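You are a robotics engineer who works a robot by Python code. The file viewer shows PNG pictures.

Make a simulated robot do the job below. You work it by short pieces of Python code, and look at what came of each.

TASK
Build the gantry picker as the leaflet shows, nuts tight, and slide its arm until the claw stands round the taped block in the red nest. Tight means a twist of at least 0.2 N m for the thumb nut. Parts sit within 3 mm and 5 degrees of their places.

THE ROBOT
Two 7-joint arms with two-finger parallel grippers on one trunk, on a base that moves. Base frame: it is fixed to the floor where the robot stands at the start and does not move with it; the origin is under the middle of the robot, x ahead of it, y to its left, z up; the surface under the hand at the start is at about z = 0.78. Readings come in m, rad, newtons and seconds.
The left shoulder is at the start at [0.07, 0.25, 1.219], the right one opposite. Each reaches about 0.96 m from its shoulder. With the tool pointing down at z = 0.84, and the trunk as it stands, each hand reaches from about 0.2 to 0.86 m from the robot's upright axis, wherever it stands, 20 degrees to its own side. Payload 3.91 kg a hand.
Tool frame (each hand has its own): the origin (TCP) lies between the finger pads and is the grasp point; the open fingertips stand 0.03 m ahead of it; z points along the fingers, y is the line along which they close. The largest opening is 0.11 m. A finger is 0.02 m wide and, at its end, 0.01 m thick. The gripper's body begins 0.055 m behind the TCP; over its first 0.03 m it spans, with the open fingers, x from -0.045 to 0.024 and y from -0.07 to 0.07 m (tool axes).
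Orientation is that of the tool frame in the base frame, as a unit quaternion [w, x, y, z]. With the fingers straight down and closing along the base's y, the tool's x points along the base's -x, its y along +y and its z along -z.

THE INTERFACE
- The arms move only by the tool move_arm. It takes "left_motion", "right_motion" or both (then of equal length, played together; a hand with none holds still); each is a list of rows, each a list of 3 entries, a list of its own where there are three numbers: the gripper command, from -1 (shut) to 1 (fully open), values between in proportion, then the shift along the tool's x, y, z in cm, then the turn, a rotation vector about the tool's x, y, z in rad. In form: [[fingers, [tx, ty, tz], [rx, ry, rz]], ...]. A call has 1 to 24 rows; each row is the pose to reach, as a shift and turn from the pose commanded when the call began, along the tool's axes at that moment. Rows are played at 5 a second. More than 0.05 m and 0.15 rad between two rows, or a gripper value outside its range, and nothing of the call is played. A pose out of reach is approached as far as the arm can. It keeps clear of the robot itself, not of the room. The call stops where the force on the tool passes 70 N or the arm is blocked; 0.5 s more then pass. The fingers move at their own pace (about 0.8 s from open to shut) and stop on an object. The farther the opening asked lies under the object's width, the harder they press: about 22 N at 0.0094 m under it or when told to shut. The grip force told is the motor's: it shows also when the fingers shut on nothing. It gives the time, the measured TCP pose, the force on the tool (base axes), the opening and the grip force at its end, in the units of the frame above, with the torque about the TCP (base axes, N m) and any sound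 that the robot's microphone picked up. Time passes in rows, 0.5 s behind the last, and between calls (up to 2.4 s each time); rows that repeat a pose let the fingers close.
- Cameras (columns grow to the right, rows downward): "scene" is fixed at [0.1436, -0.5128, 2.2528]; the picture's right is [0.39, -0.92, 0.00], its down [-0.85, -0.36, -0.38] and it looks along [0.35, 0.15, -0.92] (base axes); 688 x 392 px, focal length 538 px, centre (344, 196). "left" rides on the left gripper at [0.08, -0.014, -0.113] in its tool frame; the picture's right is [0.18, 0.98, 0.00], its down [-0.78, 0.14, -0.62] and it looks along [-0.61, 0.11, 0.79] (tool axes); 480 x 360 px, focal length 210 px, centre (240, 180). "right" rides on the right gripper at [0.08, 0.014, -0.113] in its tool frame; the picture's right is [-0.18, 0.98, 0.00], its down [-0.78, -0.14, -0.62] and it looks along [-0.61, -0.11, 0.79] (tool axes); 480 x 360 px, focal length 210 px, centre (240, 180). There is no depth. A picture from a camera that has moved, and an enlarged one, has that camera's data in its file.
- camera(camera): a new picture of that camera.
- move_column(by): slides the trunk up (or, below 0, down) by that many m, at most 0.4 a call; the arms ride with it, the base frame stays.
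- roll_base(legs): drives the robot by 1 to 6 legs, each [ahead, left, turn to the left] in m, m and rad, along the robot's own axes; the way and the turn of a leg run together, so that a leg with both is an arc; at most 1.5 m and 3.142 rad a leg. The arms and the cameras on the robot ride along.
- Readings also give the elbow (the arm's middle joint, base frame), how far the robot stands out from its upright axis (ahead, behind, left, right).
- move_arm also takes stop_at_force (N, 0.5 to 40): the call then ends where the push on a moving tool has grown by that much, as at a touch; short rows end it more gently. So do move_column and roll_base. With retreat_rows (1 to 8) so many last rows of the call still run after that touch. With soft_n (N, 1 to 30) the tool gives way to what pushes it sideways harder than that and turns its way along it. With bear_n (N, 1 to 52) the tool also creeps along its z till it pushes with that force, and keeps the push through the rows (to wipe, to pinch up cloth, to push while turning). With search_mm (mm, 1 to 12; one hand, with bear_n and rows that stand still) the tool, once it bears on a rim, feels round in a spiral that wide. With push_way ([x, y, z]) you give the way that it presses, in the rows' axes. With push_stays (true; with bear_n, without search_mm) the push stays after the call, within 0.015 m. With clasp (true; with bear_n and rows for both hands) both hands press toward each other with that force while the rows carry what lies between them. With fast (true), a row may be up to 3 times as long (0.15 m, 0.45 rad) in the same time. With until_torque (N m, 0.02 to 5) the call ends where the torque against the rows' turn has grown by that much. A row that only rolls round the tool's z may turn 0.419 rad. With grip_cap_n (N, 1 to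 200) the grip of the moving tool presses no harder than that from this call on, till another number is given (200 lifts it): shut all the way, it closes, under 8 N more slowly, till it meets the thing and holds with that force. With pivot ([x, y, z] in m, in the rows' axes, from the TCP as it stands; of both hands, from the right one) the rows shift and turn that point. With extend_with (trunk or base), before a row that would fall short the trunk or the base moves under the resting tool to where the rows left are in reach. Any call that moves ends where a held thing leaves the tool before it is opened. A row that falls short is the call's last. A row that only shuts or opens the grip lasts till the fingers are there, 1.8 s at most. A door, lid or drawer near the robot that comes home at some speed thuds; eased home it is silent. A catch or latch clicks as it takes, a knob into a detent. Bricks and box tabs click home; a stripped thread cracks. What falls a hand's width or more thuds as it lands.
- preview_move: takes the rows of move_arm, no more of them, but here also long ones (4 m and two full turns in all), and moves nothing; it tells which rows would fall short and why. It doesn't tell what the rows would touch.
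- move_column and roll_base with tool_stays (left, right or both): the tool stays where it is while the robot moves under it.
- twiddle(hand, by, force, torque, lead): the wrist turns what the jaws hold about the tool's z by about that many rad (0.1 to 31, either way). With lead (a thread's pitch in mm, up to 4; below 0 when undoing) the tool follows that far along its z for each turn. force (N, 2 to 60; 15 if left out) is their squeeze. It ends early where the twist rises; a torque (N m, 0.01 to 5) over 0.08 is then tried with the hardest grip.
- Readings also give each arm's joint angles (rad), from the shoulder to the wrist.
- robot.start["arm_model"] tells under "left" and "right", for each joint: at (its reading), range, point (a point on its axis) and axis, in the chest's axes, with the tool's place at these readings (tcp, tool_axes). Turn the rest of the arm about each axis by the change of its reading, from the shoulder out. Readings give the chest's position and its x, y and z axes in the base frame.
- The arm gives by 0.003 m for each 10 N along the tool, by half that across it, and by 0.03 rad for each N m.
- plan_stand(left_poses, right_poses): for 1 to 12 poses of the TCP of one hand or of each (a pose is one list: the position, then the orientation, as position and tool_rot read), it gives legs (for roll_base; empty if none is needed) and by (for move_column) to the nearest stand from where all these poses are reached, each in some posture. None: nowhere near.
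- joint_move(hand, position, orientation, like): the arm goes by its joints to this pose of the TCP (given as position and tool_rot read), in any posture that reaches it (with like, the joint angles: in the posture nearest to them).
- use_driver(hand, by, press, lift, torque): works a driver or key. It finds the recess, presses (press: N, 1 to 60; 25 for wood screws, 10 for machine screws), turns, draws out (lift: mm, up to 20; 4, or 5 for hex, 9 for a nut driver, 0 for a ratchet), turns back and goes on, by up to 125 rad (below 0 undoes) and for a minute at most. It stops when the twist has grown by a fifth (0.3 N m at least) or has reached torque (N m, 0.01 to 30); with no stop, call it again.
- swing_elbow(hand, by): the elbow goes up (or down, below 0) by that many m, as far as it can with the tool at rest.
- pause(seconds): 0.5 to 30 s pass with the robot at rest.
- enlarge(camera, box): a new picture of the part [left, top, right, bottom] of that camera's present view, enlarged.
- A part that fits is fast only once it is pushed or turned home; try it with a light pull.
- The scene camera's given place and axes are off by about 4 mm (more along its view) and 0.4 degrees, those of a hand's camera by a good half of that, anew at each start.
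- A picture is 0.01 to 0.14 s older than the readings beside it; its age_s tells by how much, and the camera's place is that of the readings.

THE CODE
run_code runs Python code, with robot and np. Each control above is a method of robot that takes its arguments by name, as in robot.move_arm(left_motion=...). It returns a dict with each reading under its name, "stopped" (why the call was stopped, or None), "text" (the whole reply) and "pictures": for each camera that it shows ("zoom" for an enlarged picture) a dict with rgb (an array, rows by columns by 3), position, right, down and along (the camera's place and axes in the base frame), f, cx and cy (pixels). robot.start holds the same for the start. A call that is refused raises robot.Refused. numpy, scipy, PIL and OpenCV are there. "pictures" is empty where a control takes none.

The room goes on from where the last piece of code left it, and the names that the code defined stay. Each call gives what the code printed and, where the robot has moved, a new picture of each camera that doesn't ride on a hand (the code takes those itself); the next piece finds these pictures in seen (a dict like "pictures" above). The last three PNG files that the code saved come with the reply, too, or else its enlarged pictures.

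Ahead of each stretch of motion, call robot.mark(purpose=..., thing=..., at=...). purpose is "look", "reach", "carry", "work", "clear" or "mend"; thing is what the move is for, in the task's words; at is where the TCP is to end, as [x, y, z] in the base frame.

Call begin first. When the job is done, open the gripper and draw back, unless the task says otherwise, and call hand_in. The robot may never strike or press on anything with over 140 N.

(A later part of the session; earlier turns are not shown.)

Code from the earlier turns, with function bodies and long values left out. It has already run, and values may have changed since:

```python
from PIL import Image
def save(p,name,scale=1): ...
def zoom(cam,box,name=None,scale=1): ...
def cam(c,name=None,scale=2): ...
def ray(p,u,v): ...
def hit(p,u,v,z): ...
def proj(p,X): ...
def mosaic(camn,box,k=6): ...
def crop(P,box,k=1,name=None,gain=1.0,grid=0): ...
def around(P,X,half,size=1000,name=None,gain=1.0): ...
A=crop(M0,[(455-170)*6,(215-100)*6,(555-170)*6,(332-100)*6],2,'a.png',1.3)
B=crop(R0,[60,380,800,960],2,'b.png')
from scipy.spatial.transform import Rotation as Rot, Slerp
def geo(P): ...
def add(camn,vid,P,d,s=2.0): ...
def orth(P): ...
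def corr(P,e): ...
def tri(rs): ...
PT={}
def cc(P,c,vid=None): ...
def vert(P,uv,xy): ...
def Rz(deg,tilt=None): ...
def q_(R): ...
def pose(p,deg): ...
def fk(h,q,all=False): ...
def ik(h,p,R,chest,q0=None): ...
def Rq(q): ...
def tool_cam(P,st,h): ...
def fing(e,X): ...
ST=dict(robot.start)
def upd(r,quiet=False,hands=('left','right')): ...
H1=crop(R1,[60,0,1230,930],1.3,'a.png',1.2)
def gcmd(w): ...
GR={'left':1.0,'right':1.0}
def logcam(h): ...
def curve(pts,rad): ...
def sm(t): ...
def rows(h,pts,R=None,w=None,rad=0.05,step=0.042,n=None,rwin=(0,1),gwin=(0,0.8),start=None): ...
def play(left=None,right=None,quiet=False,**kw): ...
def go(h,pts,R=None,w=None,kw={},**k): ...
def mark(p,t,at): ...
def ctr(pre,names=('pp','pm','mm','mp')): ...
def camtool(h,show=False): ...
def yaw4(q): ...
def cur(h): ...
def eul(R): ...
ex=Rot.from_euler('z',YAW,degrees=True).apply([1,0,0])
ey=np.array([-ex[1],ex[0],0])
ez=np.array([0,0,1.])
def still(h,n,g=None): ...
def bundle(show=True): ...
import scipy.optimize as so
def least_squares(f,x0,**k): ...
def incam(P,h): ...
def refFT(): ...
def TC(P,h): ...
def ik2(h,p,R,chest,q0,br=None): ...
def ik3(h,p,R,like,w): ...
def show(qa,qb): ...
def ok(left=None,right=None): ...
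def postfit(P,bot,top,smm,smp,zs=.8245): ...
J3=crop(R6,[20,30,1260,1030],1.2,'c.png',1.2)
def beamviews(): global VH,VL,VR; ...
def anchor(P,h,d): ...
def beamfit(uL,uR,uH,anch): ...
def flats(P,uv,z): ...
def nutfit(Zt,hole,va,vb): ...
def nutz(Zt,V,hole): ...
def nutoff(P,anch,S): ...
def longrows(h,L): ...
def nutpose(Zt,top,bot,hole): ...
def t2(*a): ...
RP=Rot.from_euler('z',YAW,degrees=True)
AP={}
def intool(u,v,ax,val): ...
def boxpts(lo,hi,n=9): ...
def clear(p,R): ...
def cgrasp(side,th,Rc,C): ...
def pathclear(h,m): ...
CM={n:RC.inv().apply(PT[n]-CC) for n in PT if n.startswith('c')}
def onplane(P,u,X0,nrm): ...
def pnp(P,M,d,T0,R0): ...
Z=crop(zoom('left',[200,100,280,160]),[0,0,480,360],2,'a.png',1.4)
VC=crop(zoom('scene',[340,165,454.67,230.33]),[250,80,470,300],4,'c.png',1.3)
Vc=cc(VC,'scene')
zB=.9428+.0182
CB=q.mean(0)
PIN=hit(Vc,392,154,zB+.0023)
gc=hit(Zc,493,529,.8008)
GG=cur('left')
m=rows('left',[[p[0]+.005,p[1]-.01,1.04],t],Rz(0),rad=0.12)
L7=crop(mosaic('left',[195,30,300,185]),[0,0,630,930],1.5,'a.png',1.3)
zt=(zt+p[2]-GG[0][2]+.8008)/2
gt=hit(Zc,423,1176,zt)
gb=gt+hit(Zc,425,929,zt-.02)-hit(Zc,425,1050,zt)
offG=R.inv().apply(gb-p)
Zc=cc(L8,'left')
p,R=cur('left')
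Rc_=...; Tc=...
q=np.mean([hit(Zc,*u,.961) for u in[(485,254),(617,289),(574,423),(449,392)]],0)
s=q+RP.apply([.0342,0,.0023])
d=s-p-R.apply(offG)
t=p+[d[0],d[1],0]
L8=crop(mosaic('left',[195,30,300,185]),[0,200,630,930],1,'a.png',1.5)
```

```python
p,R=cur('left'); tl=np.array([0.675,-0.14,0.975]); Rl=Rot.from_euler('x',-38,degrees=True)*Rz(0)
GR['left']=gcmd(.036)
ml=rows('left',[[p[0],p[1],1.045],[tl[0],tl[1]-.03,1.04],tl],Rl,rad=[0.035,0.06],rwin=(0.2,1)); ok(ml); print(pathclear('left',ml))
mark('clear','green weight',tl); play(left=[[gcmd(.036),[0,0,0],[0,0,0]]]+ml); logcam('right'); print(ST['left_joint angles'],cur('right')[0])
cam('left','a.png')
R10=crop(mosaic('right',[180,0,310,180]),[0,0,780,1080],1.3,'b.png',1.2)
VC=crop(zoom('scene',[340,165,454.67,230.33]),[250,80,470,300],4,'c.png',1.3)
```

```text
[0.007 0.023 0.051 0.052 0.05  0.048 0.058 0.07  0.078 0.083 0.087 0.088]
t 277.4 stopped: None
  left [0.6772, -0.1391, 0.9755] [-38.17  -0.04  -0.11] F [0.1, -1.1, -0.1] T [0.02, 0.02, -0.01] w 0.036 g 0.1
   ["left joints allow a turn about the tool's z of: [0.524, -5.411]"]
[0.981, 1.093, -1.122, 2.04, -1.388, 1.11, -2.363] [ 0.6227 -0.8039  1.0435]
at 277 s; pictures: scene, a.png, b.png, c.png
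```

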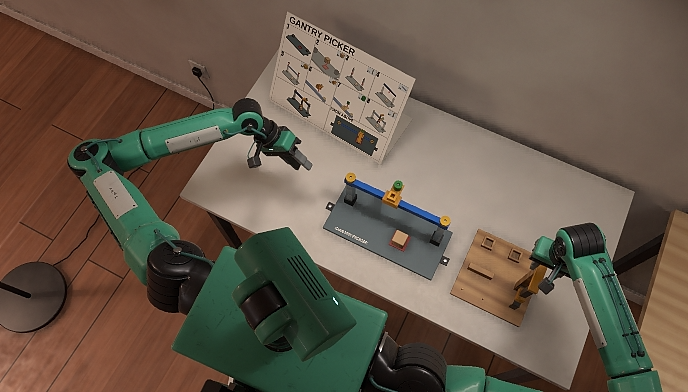

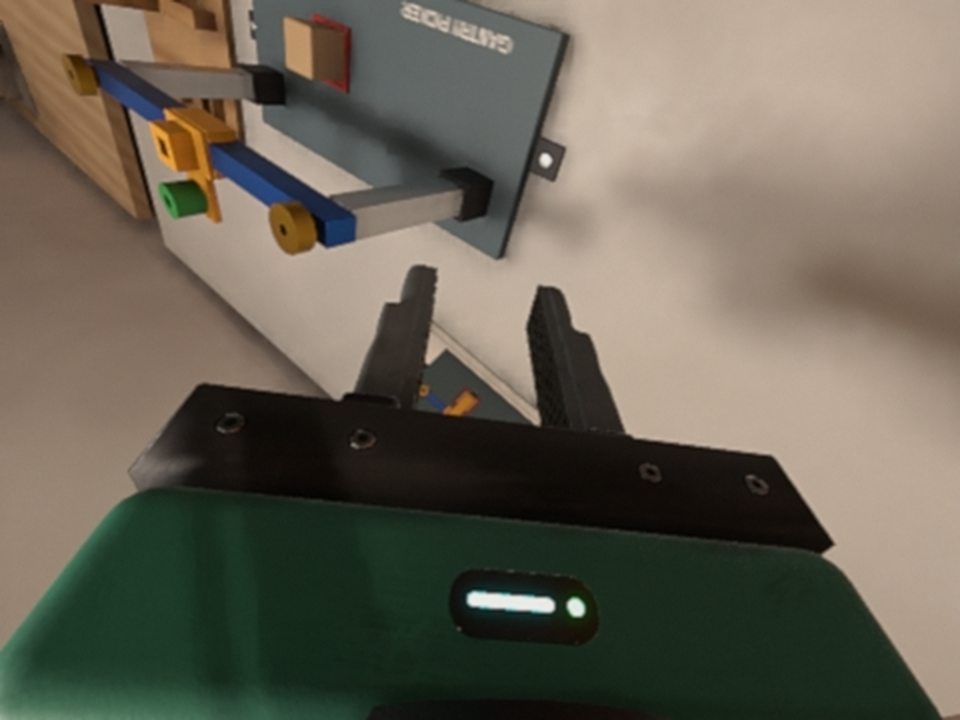

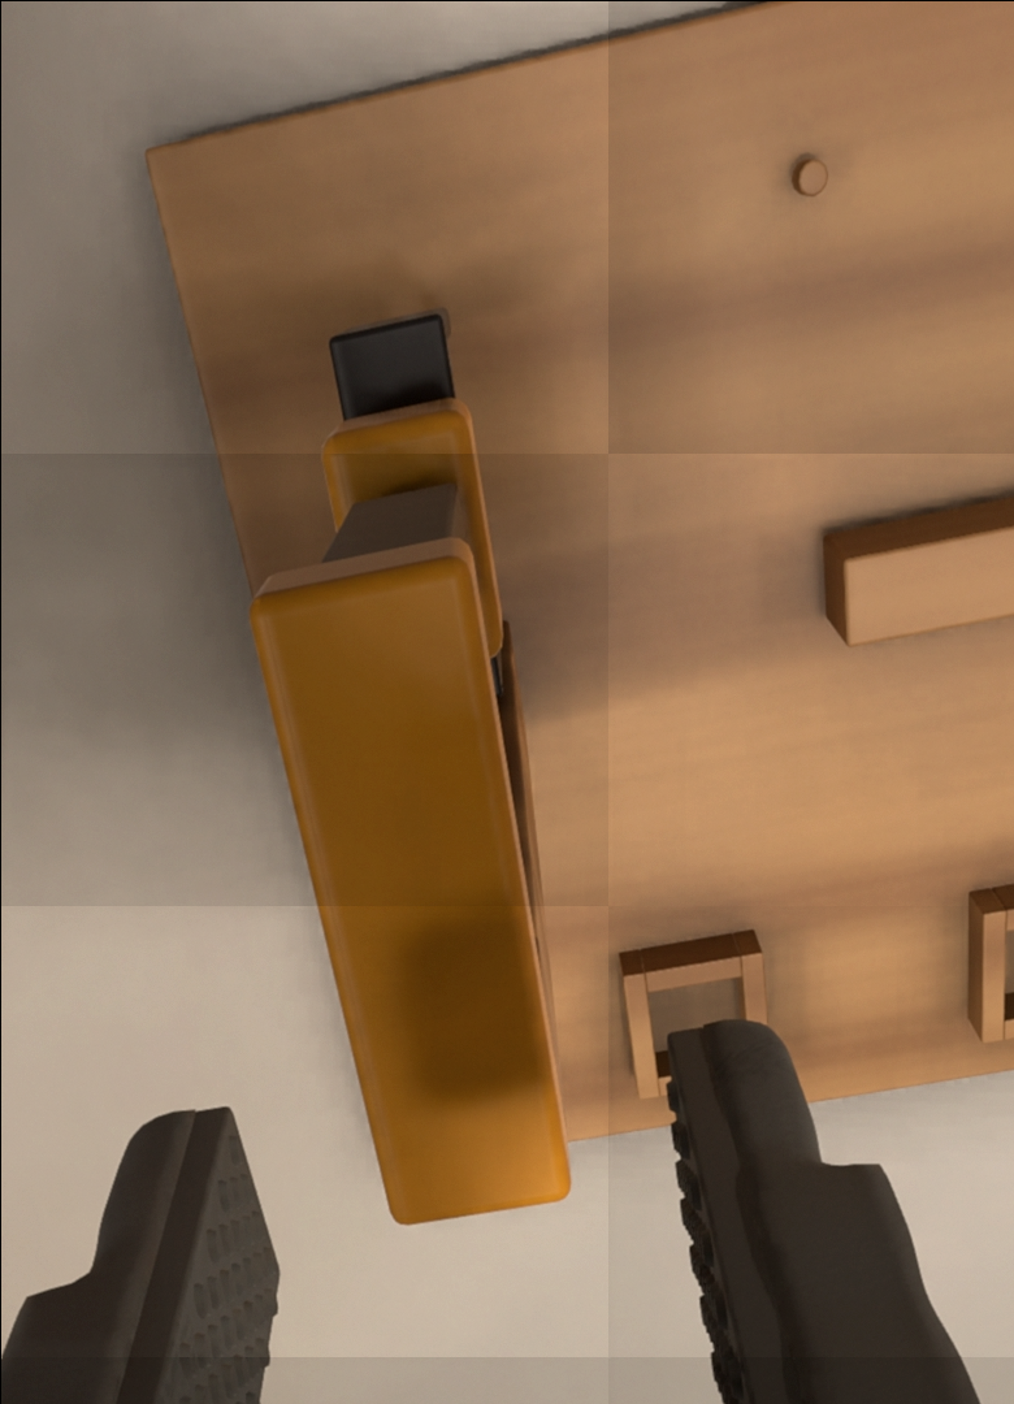

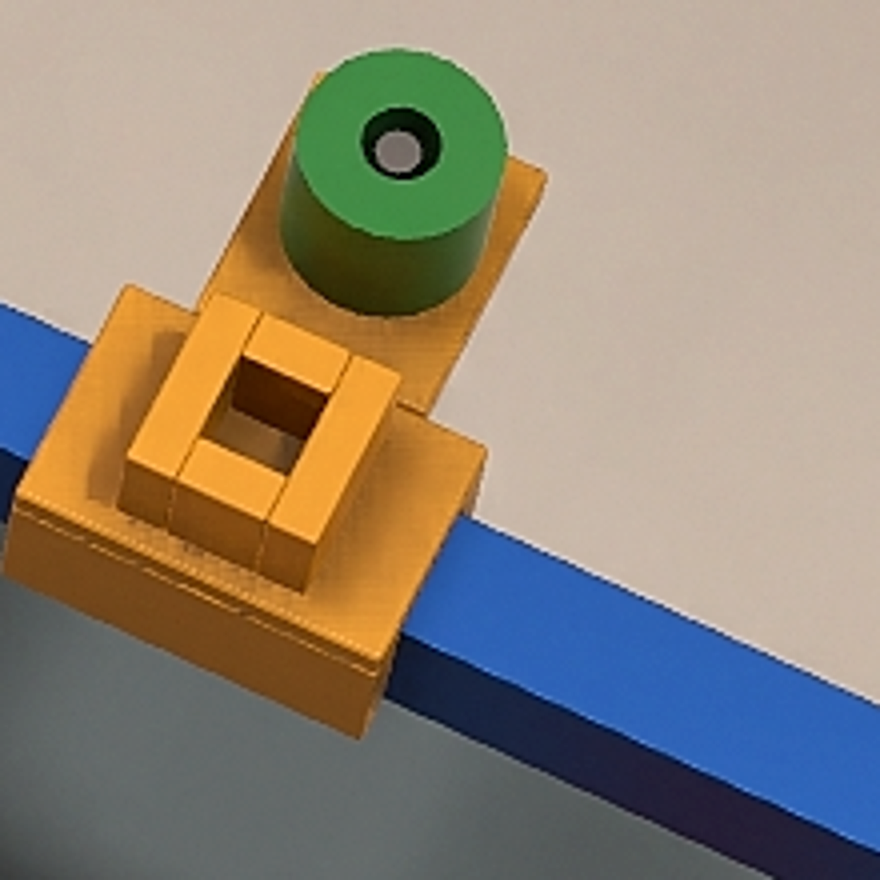

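```python
Ac=cc(A,'scene'); Jc=cc(J3,'right','r6'); Hc=cc(H1,'right','r1'); Bc=cc(B,'right','r0'); Zc=cc(R10,'right')
Za=anchor(R10,'right',dict(tmm=(145,151),wmm=(845,560),wpm=(849,645)))
for n,a in [('foot mp',[(Ac,(642,1103)),(Jc,(698,241)),(Za,(447,308))]),('foot mm',[(Ac,(714,1139)),(Hc,(125,195)),(Bc,(289,436))]),('jaw top mp',[(Ac,(692,1063)),(Jc,(606,277)),(Hc,(294,169)),(Za,(442,314))]),('jaw top mm',[(Ac,(777,1100)),(Jc,(507,296)),(Hc,(190,182)),(Za,(330,338))])]:
    AP[n],e=t2(*a); print(n,RP.inv().apply(AP[n]),round(e,1))
v=RP.inv().apply(AP['jaw top mp']+AP['jaw top mm']-AP['foot mp']-AP['foot mm']); print('tilt',np.degrees(v[:2]/v[2]))
q=np.array([hit(Zc,*u,z) for u,z in[((571,1198),.985),((392,1227),.985),((246,598),.982),((472,554),.982)]]); qP=RP.inv().apply(q); print(qP,yaw4(q))
Xg=qP[:2,0].mean()-0.011-0.014; Yg=np.interp(Xg,[qP[2:,0].mean(),qP[:2,0].mean()],[qP[2:,1].mean(),qP[:2,1].mean()])
t=RP.apply([Xg,Yg,1.0025]); print(t,cur('right')[0]); mark('reach','arm',t)
m=rows('right',[t+.02*ez,t],Rz(yaw4(q)),0.031,rad=.005,step=0.014,rwin=(0,.5),gwin=(0,1)); m+=[m[-1]]; ok(right=m)
play(right=m); print(cur('right')[0],eul(cur('right')[1]),ST['right_joint angles'])
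R11=crop(mosaic('right',[190,0,290,195]),[0,0,600,1170],1,'a.png',1.3)
```

```text
anchor shift [ 0.0004  0.0013 -0.0003]
foot mp [ 0.6253 -0.7491  0.8092] 1.0
foot mm [ 0.6255 -0.7667  0.808 ] 1.5
jaw top mp [ 0.6231 -0.7487  0.8548] 6.4
jaw top mm [ 0.6231 -0.7666  0.8557] 6.4
tilt [-2.8203  0.2898]
[[ 0.7028 -0.7485  0.985 ]
 [ 0.7028 -0.7706  0.985 ]
 [ 0.6321 -0.77    0.982 ]
 [ 0.6323 -0.7478  0.982 ]] -4.557154884582694
[ 0.6215 -0.8061  1.0025] [ 0.6227 -0.8039  1.0435]
t 278.6 stopped: None
  right [0.6211, -0.8056, 1.0019] [-0.11 -0.12 -4.36] F [0.1, -0.7, -0.1] T [0.01, -0.03, 0.0] w 0.0322 g 0.0
   ["right joints allow a turn about the tool's z of: [2.269, -3.665]"]
[ 0.6211 -0.8046  1.0017] [-0.04 -0.14 -4.25] [2.063, 1.492, -2.164, 2.093, 1.548, -1.461, 0.667]
at 279 s; pictures: scene, a.png
```

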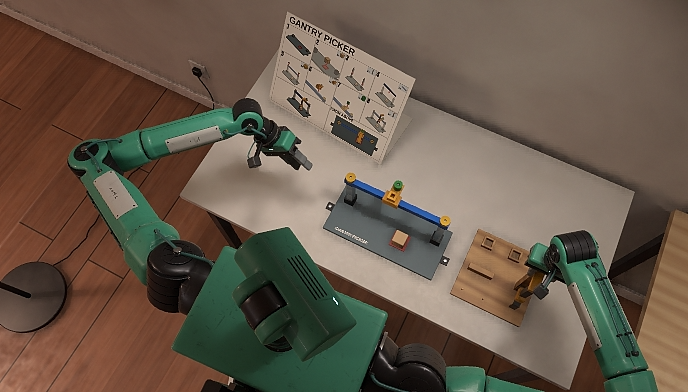

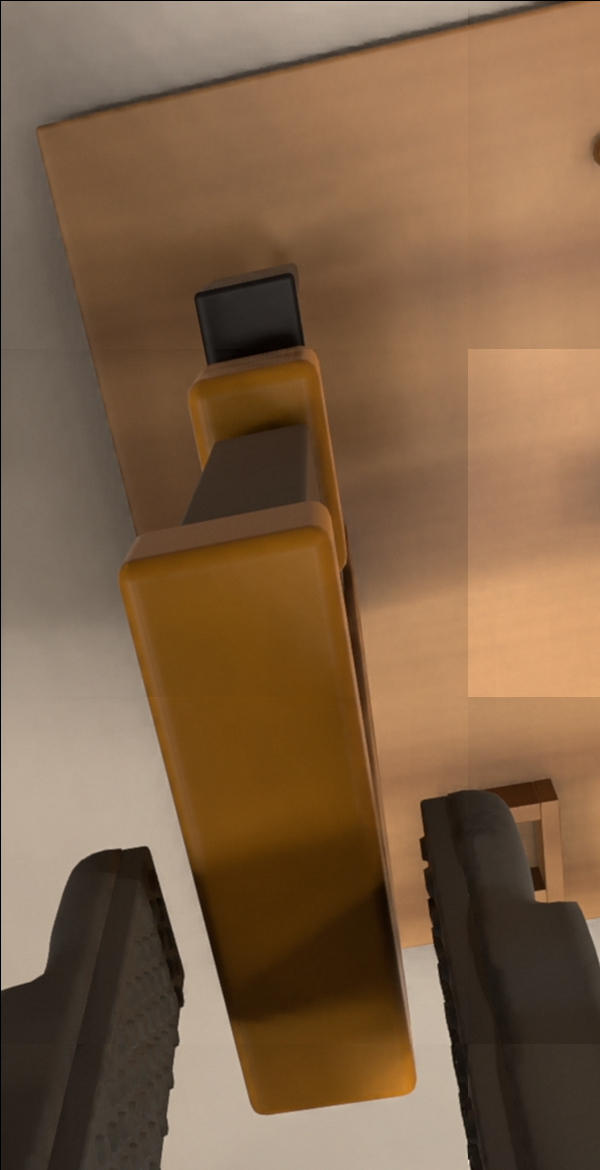

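```python
Zt=TC(R11,'right')
for z in(.016,.018): print([hit(Zt,*u,z+dz) for u,dz in[((417,1094),0),((252,1117),0),((117,563),.003),((327,522),.003)]])
q=np.array([hit(Zt,*u,.017+dz) for u,dz in[((417,1094),0),((252,1117),0),((117,563),.003),((327,522),.003)]]); yo=q[:2,1].mean()*.65+q[2:,1].mean()*.35; print(yo)
sh=[0,float(yo*100),-0.07]
play(right=[[gcmd(.027),sh,[0,0,0]],[gcmd(.027),sh,[0,0,0]],[gcmd(.008),sh,[0,0,0]]]); GA=cur('right'); print(GA[0],eul(GA[1]))
R12=crop(mosaic('right',[190,0,290,195]),[0,0,600,1170],1,None,1.3)
assert .019<ST['right_gripper_width']<.0235
p,R=cur('right'); mark('carry','arm',p+.02*ez)
go('right',[p+.02*ez-.001*ex],step=.005,kw=dict(stop_at_force=6)); print(cur('right')[0],ST['right_joint angles'])
R13=crop(mosaic('right',[190,0,290,195]),[0,0,600,1170],1,None,1.3)
Image.fromarray(np.hstack([R12['rgb'],R13['rgb']])).save('a.png')
zoom('scene',[470,240,584.67,305.33],'b.png',1.5);
```

```text
[array([-0.0247,  0.0113,  0.016 ]), array([-0.0247, -0.0106,  0.016 ]), array([ 0.0456, -0.0101,  0.019 ]), array([0.0457, 0.0112, 0.019 ])]
[array([-0.0263,  0.0113,  0.018 ]), array([-0.0263, -0.011 ,  0.018 ]), array([ 0.0451, -0.0104,  0.021 ]), array([0.0452, 0.0112, 0.021 ])]
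0.00033879166788280696
t 279.7 stopped: None
  right [0.6211, -0.8055, 1.0022] [-0.11 -0.   -4.36] F [0.6, -0.1, -0.2] T [0.0, -0.06, 0.01] w 0.0211 g 22.0
   ["right joints allow a turn about the tool's z of: [2.269, -3.665]"]
[ 0.6212 -0.8055  1.0024] [ 0.02 -0.09 -4.38]
t 281.3 stopped: None
  right [0.6194, -0.8048, 1.0237] [-0.11 -0.   -4.36] F [0.1, -0.2, -0.7] T [-0.01, 0.0, 0.04] w 0.0211 g 22.1
   ["right joints allow a turn about the tool's z of: [2.269, -3.665]"]
[ 0.62   -0.8045  1.0233] [2.086, 1.497, -2.124, 2.096, 1.58, -1.515, 0.665]
at 281 s; pictures: scene, a.png, b.png
```

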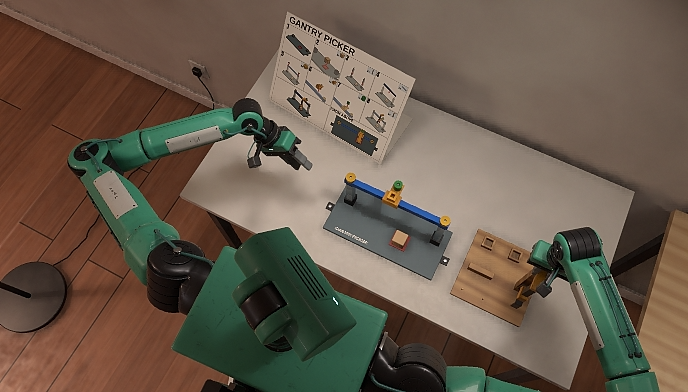

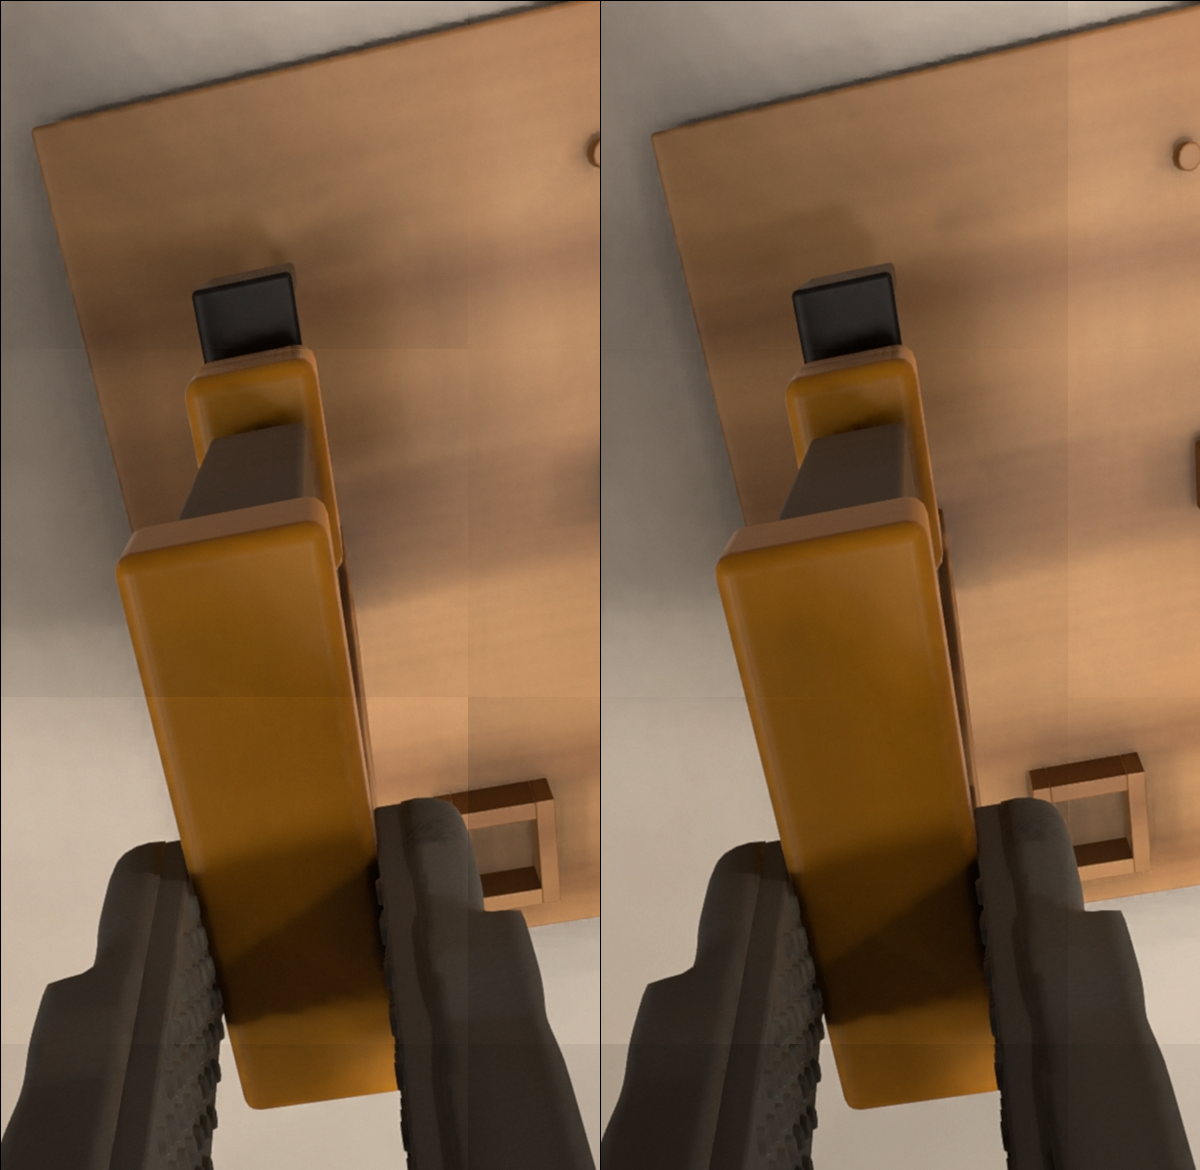

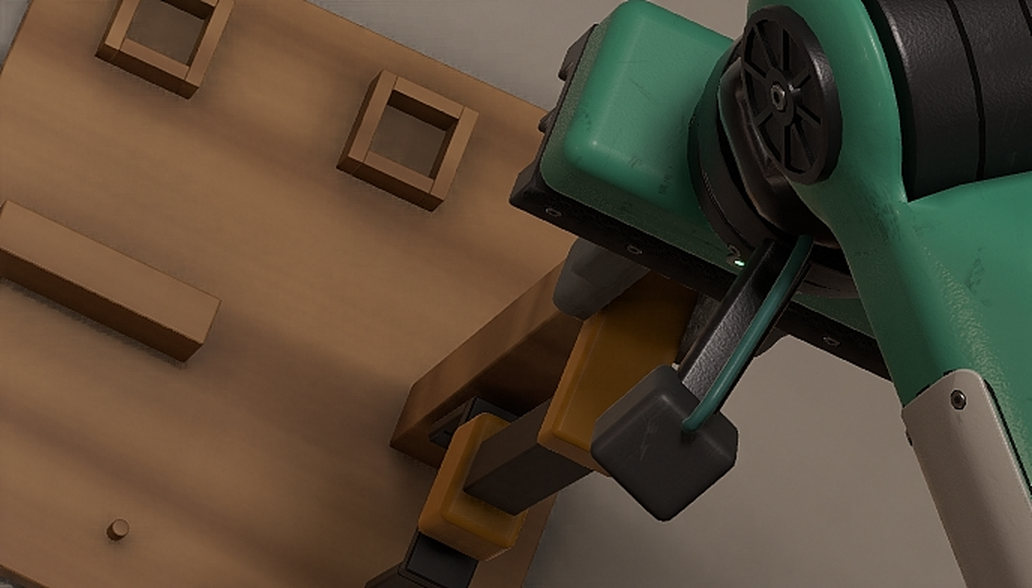

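```python
Vc=cc(VC,'scene'); q=np.array([hit(Vc,*u,zB) for u in[(242,352),(331,396),(286,476),(198,434)]]); CB=q.mean(0); print(RP.inv().apply(CB))
p,R=cur('right'); PEG=np.array([-.0158,0,.045]); Ra=RP*Rot.from_euler('y',2.9,degrees=True)*Rz(0)
t=CB+.007*ez-Ra.apply(PEG); tP=RP.inv().apply(t); pP=RP.inv().apply(p); print(pP,tP)
m=rows('right',[RP.apply([pP[0]-.006,pP[1],1.052]),RP.apply([tP[0]-.018,-.46,1.052]),RP.apply([tP[0]-.001,tP[1],1.052]),t],Ra,rad=[.016,.04,.02],rwin=(0.0,.4),step=.034); ok(right=m); print(len(m))
mark('carry','arm',t); play(right=m); logcam('left'); print(cur('right')[0],t,np.degrees((cur('right')[1]*Ra.inv()).as_rotvec()),ST['right_joint angles'])
def armviews():
    global R14,L9,VC
    R14=crop(mosaic('right',[180,0,300,195]),[0,150,720,1170],1.2,'a.png',1.3)
    L9=crop(mosaic('left',[20,0,210,125]),[0,0,1140,750],1.6,'b.png',1.4)
    VC=crop(zoom('scene',[340,185,454.67,250.33]),[200,0,460,392],3,'c.png',1.5)
armviews()
```

```text
[ 0.7148 -0.3548  0.961 ]
[ 0.6762 -0.7579  1.0233] [ 0.7013 -0.3548  1.0137]
18
t 285.4 stopped: None
  right [0.675, -0.403, 1.0129] [-0.22  2.86 -4.36] F [0.4, 0.2, 0.4] T [-0.01, -0.03, 0.0] w 0.0211 g 22.5
   ["right joints allow a turn about the tool's z of: [1.571, -4.363]"]
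[ 0.6758 -0.404   1.0128] [ 0.674  -0.4043  1.0137] [-0.2792 -0.1159 -0.3313] [1.871, 0.44, -1.96, 1.941, 1.787, -1.244, 1.482]
at 285 s; pictures: scene, a.png, b.png, c.png
```

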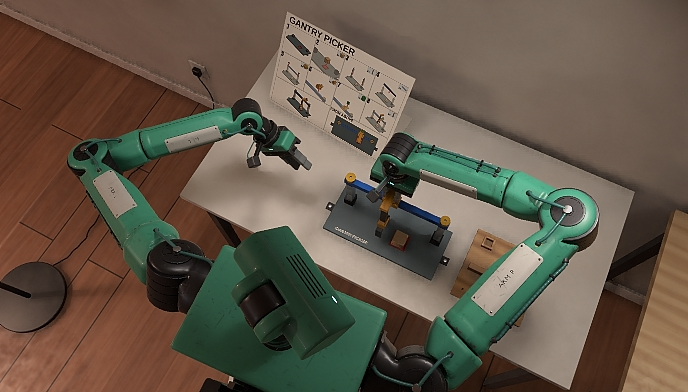

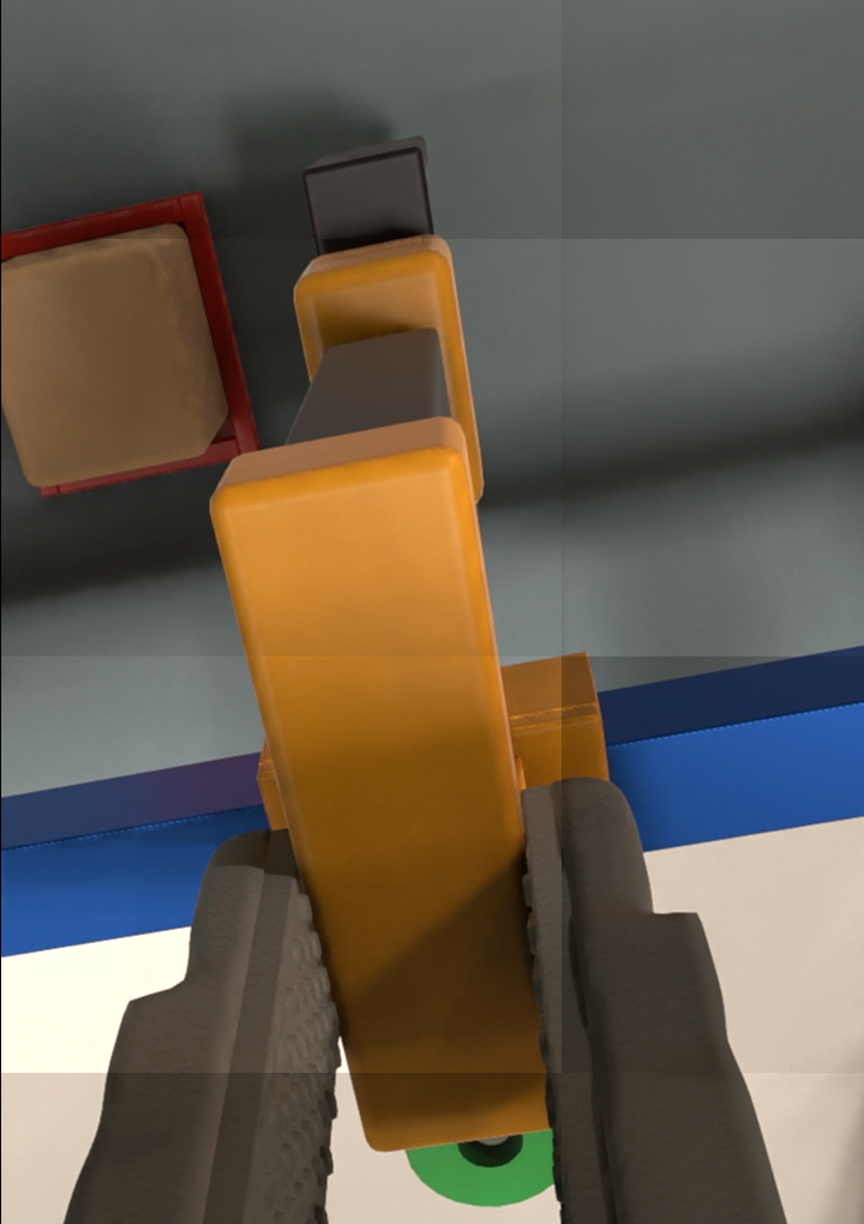

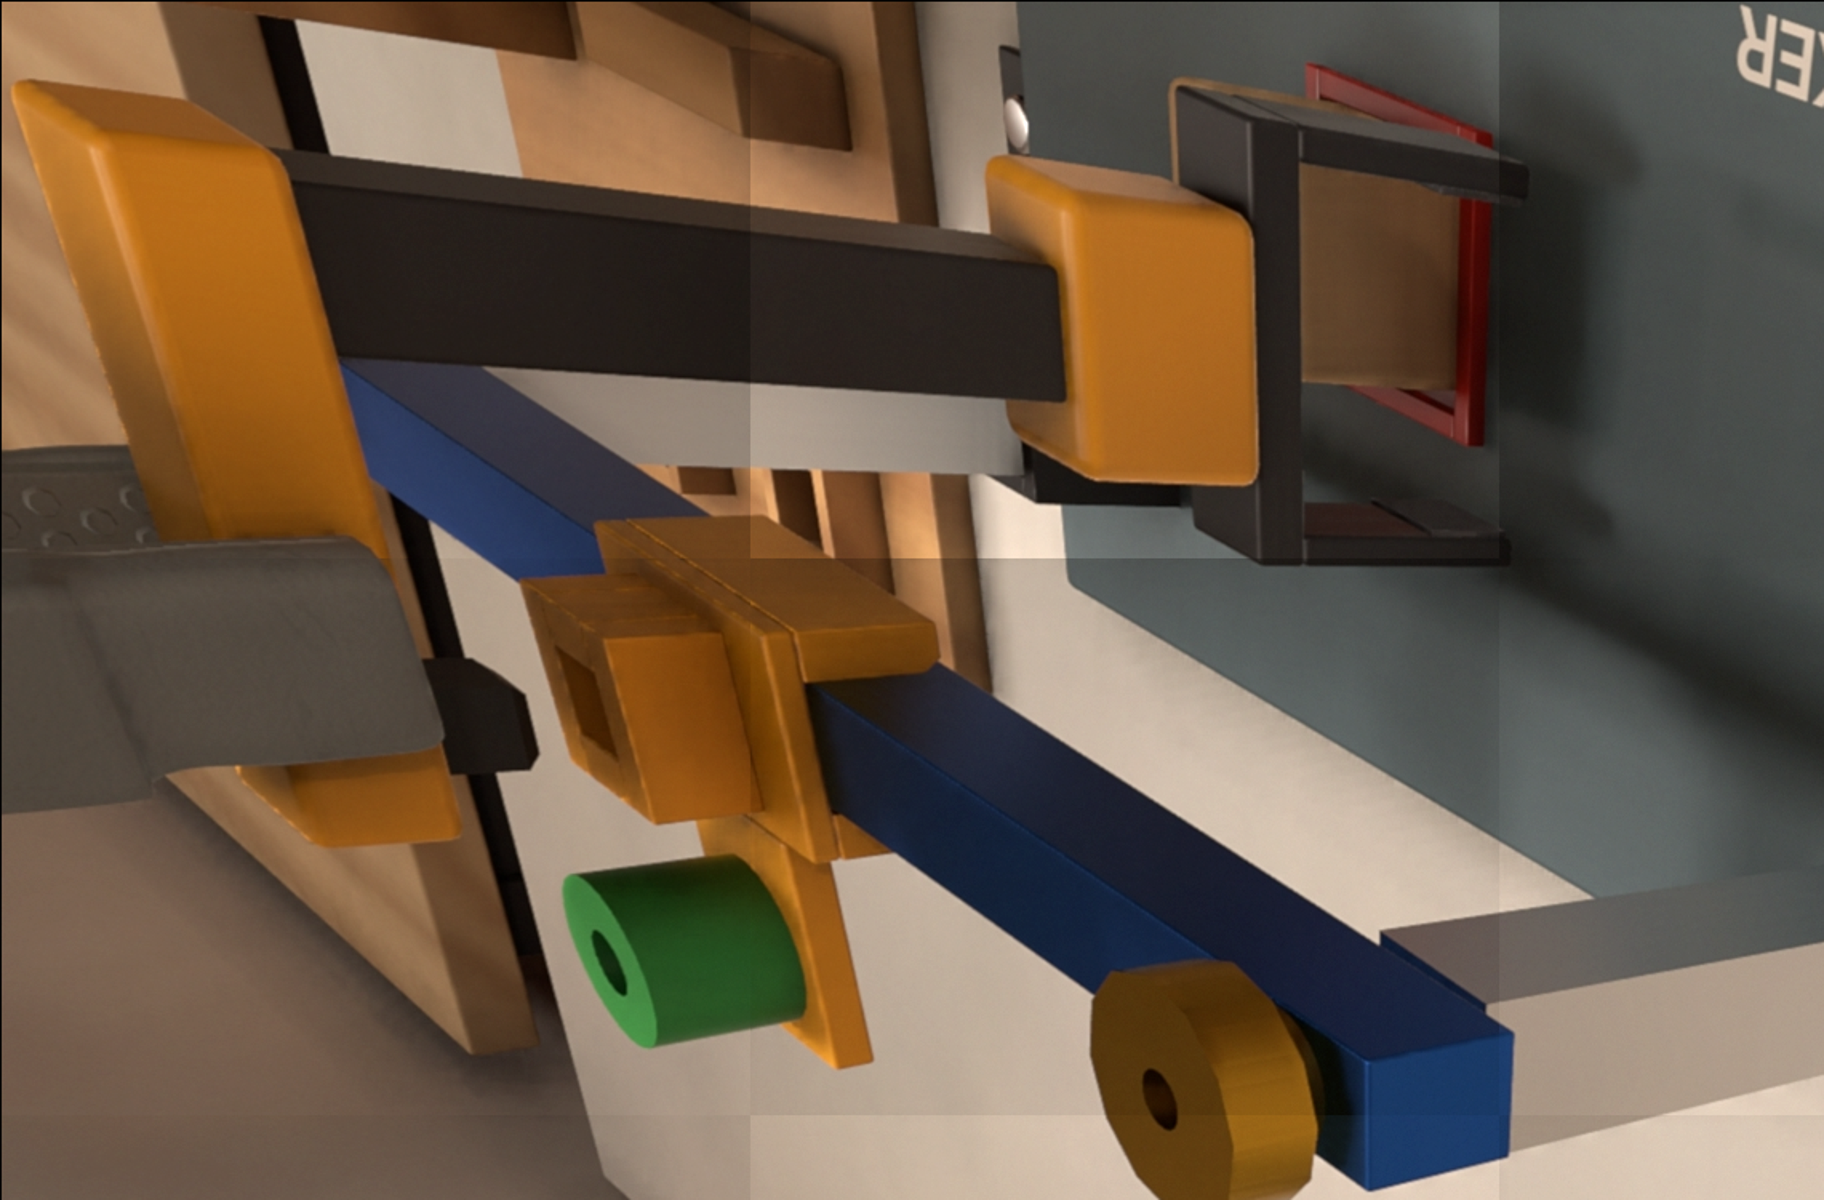

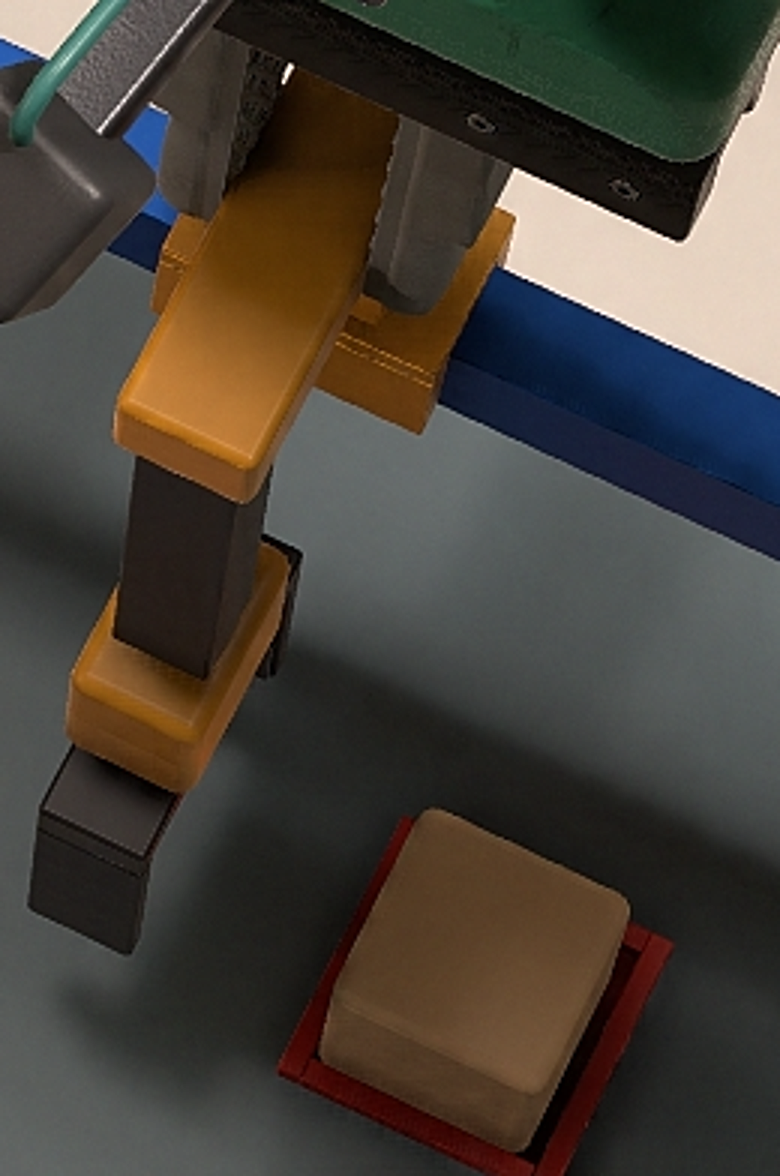

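```python
Pl=lambda X:RP.inv().apply(X)
Lc=cc(L9,'left'); Zc=cc(R14,'right'); p,R=cur('right')
bm=Pl(np.array([hit(Zc,598,716,.9468),hit(Zc,258,776,.9468)])); print('body',bm,bm.mean(0)); pegR=Pl(p+R.apply(PEG)); print('peg by right cam',pegR,'d',bm.mean(0)+[.0144+.0005,0,0]-pegR)
YC=Pl(CB)[1]; onY=lambda P,u,Y:Pl(onplane(P,u,RP.apply([0,Y,0]),RP.apply([0,1,0])))
so_=np.array([onY(Lc,u,YC+dy) for u,dy in[((556,646),-.0054),((591,671),.0054),((617,760),.0054),((581,733),-.0054),((520,580),-.0112),((604,638),.0112),((654,823),.0112),((571,760),-.0112)]]); print(so_,so_.mean(0))
dY=bm[:,1].mean()-pegR[1]; YP=YC-dY
print('peg',np.array([onY(Lc,u,YP+dy) for u,dy in[((425,659),-.005),((462,658),-.005),((519,688),.0035),((540,755),.0035),((530,769),.005),((451,774),.005)]]))
print('col',np.array([onY(Lc,u,YP+.0075) for u in[(296,183),(1056,268),(342,358),(1066,402)]]))
print('jaw',np.array([onY(Lc,u,YP+.009) for u in[(1252,120),(1528,162),(1262,564),(1508,564),(1524,203),(1504,530),(1300,162),(1303,535)]]))
print('nest',Pl(hit(Lc,1470,446,.7968)),Pl(PT['npp']))
```

```text
body [[ 0.6999 -0.3334  0.9468]
 [ 0.7    -0.3768  0.9468]] [ 0.6999 -0.3551  0.9468]
peg by right cam [ 0.7167 -0.3547  0.9671] d [-0.0018 -0.0004 -0.0203]
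[[ 0.7084 -0.3602  0.9596]
 [ 0.7078 -0.3494  0.9601]
 [ 0.7187 -0.3494  0.9595]
 [ 0.7191 -0.3602  0.9591]
 [ 0.7025 -0.366   0.9598]
 [ 0.7021 -0.3436  0.96  ]
 [ 0.7246 -0.3436  0.959 ]
 [ 0.7246 -0.366   0.9591]] [ 0.7135 -0.3548  0.9595]
peg [[ 0.7093 -0.3594  0.9744]
 [ 0.7093 -0.3594  0.9705]
 [ 0.71   -0.3509  0.968 ]
 [ 0.7181 -0.3509  0.9675]
 [ 0.7191 -0.3494  0.9695]
 [ 0.7191 -0.3494  0.9781]]
col [[ 0.6587 -0.3469  0.9778]
 [ 0.6592 -0.3469  0.8957]
 [ 0.6744 -0.3469  0.9781]
 [ 0.6747 -0.3469  0.8959]]
jaw [[ 0.6396 -0.3454  0.8669]
 [ 0.6391 -0.3454  0.8203]
 [ 0.6944 -0.3454  0.8676]
 [ 0.6944 -0.3454  0.8213]
 [ 0.6443 -0.3454  0.8208]
 [ 0.6893 -0.3454  0.8224]
 [ 0.6435 -0.3454  0.8596]
 [ 0.6904 -0.3454  0.8604]]
nest [ 0.6876 -0.3872  0.7968] [ 0.6895 -0.3899  0.7964]
at 285 s; pictures: none, as the robot has not moved
```

```python
p,R=cur('right'); t=p-.0009*ex-.0004*ey; mark('carry','arm',t-.0185*ez)
m=rows('right',[t-.003*ez,t-.023*ez],Rot.from_euler('z',.2,degrees=True)*R,rad=.0015,step=.0025,rwin=(0,.2)); ok(right=m)
play(right=m,stop_at_force=5); logcam('left'); print(cur('right')[0],p)
L9=crop(mosaic('left',[20,0,210,125]),[0,0,1140,750],1.6,'b.png',1.4)
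```

```text
t 288.4 stopped: stopped in row 13 (right hand): the force on the tool changed by as much as was asked; the commanded pose now lies on the row's line, as far along as the tool got
  right [0.6736, -0.4038, 0.9925] [-0.23  2.97 -4.36] F [-1.2, 0.2, 1.1] T [0.08, 0.08, 0.0] w 0.0211 g 22.0
   ["right joints allow a turn about the tool's z of: [1.571, -4.363]", 'heard: snap', "stopped in row 13 (right hand): the force on the tool changed by as much as was asked; the commanded pose now lies on the row's line, as far along as the tool got"]
[ 0.6753 -0.4035  0.9929] [ 0.6758 -0.404   1.0128]
at 288 s; pictures: scene, b.png
```

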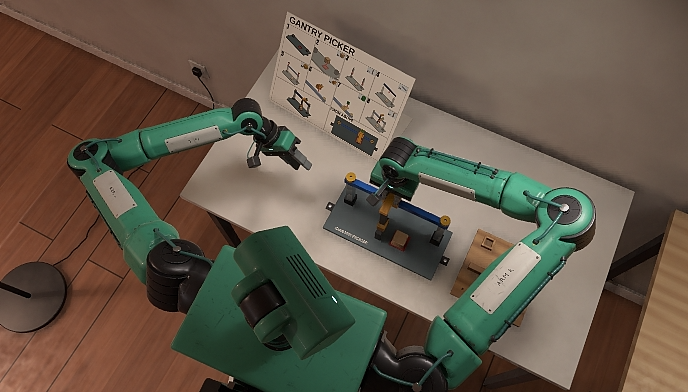

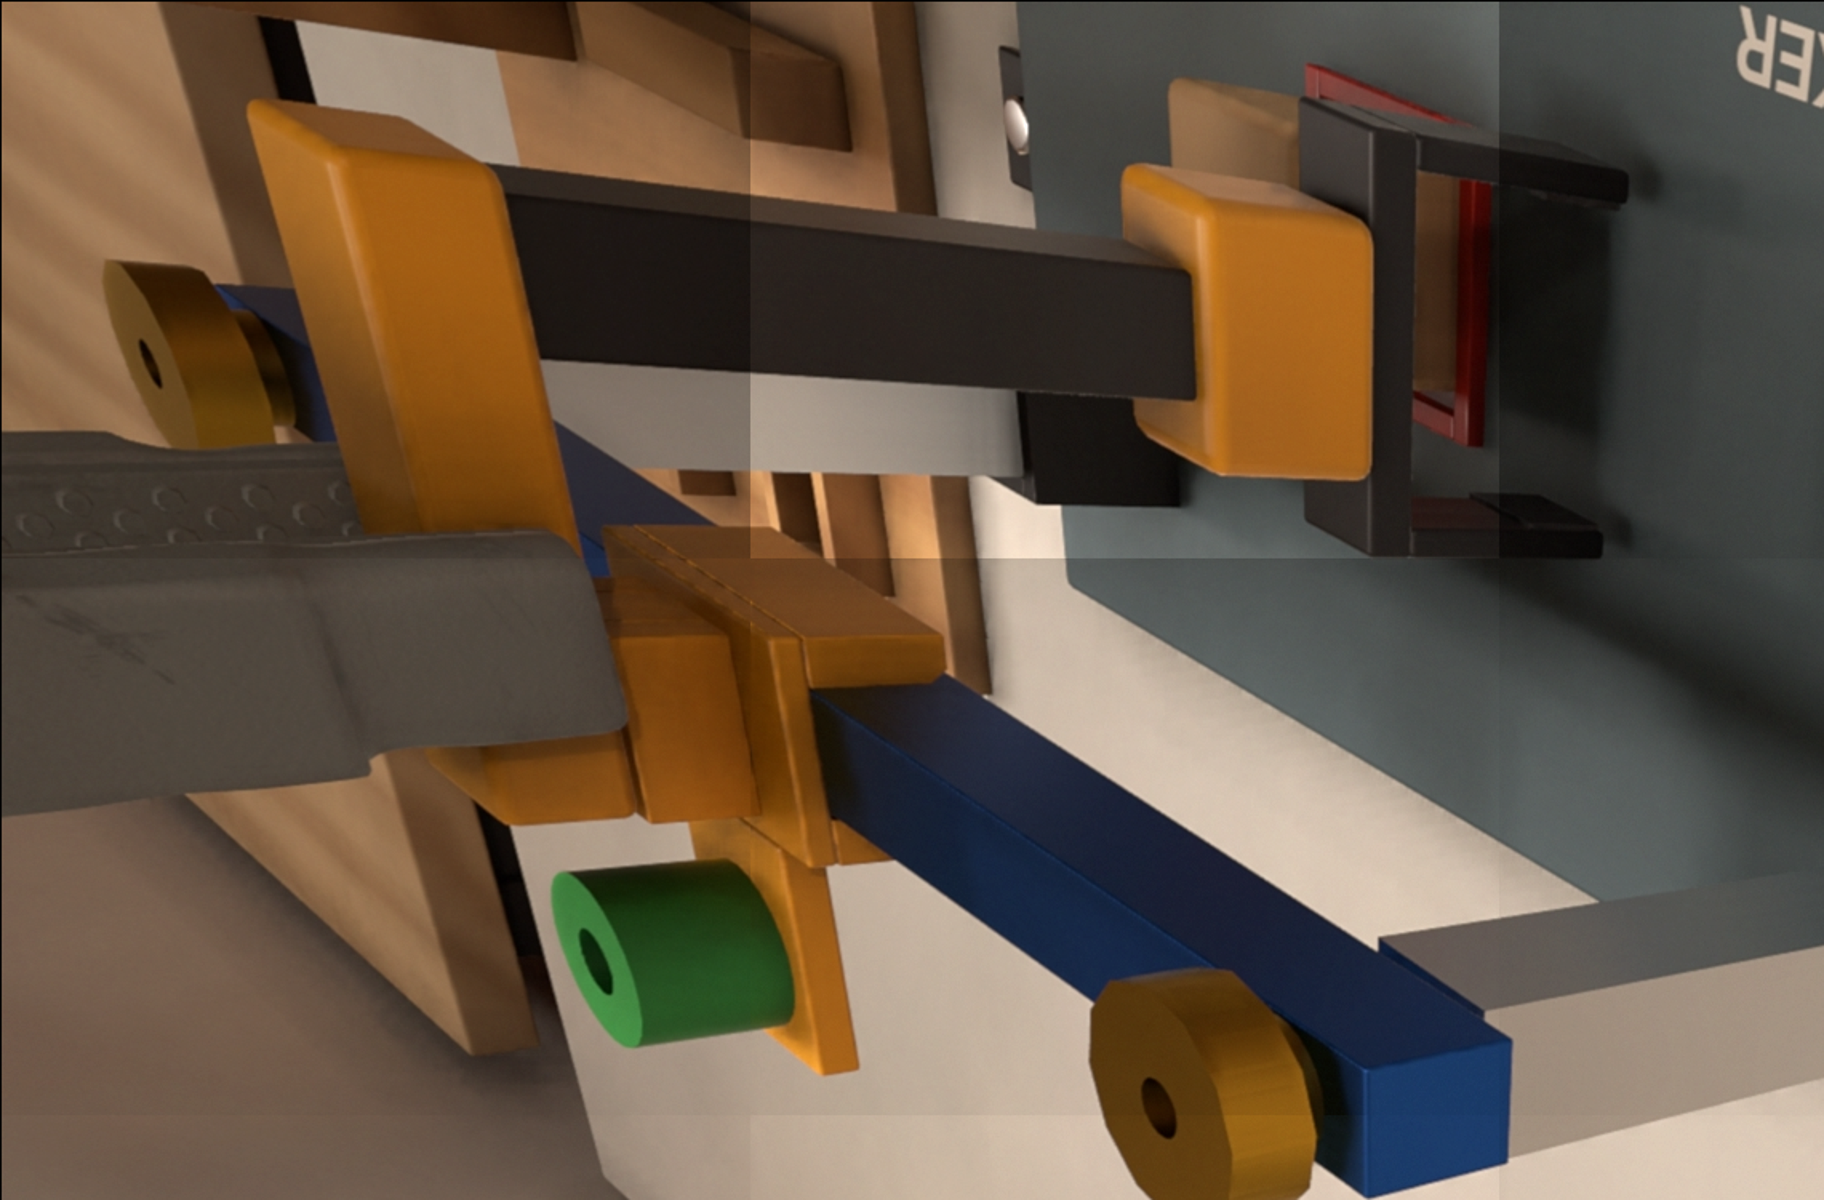

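```python
Lc=anchor(L9,'left',dict(npp=(1470,446),nmm=(1308,63),nmp=(1478,131)))
J=np.array([onY(Lc,u,YC+.009) for u in[(1628,172),(1603,557),(1622,209),(1598,525),(1375,130),(1372,555)]]); print(J)
Vc=cc(VC,'scene'); q=Pl(np.array([hit(Vc,*u,.8285) for u in[(428,803),(635,897),(538,1099),(328,1003)]])); print(q,q.mean(0),Pl(ctr('n')))
R14=crop(mosaic('right',[160,20,300,195]),[0,0,840,1050],1,'a.png',1.4)
VC=crop(zoom('scene',[340,185,454.67,250.33]),[200,0,460,392],2.5,'c.png',1.5)
```

```text
anchor shift [ 0.0014 -0.0008  0.0012]
[[ 0.6396 -0.3458  0.8022]
 [ 0.6947 -0.3458  0.8023]
 [ 0.6445 -0.3458  0.8029]
 [ 0.6897 -0.3458  0.8038]
 [ 0.6398 -0.3458  0.8487]
 [ 0.6945 -0.3458  0.8494]]
[[ 0.6819 -0.3947  0.8285]
 [ 0.6825 -0.4296  0.8285]
 [ 0.6461 -0.4299  0.8285]
 [ 0.6456 -0.3947  0.8285]] [ 0.664  -0.4122  0.8285] [ 0.6663 -0.4133  0.7964]
at 288 s; pictures: a.png, c.png
```

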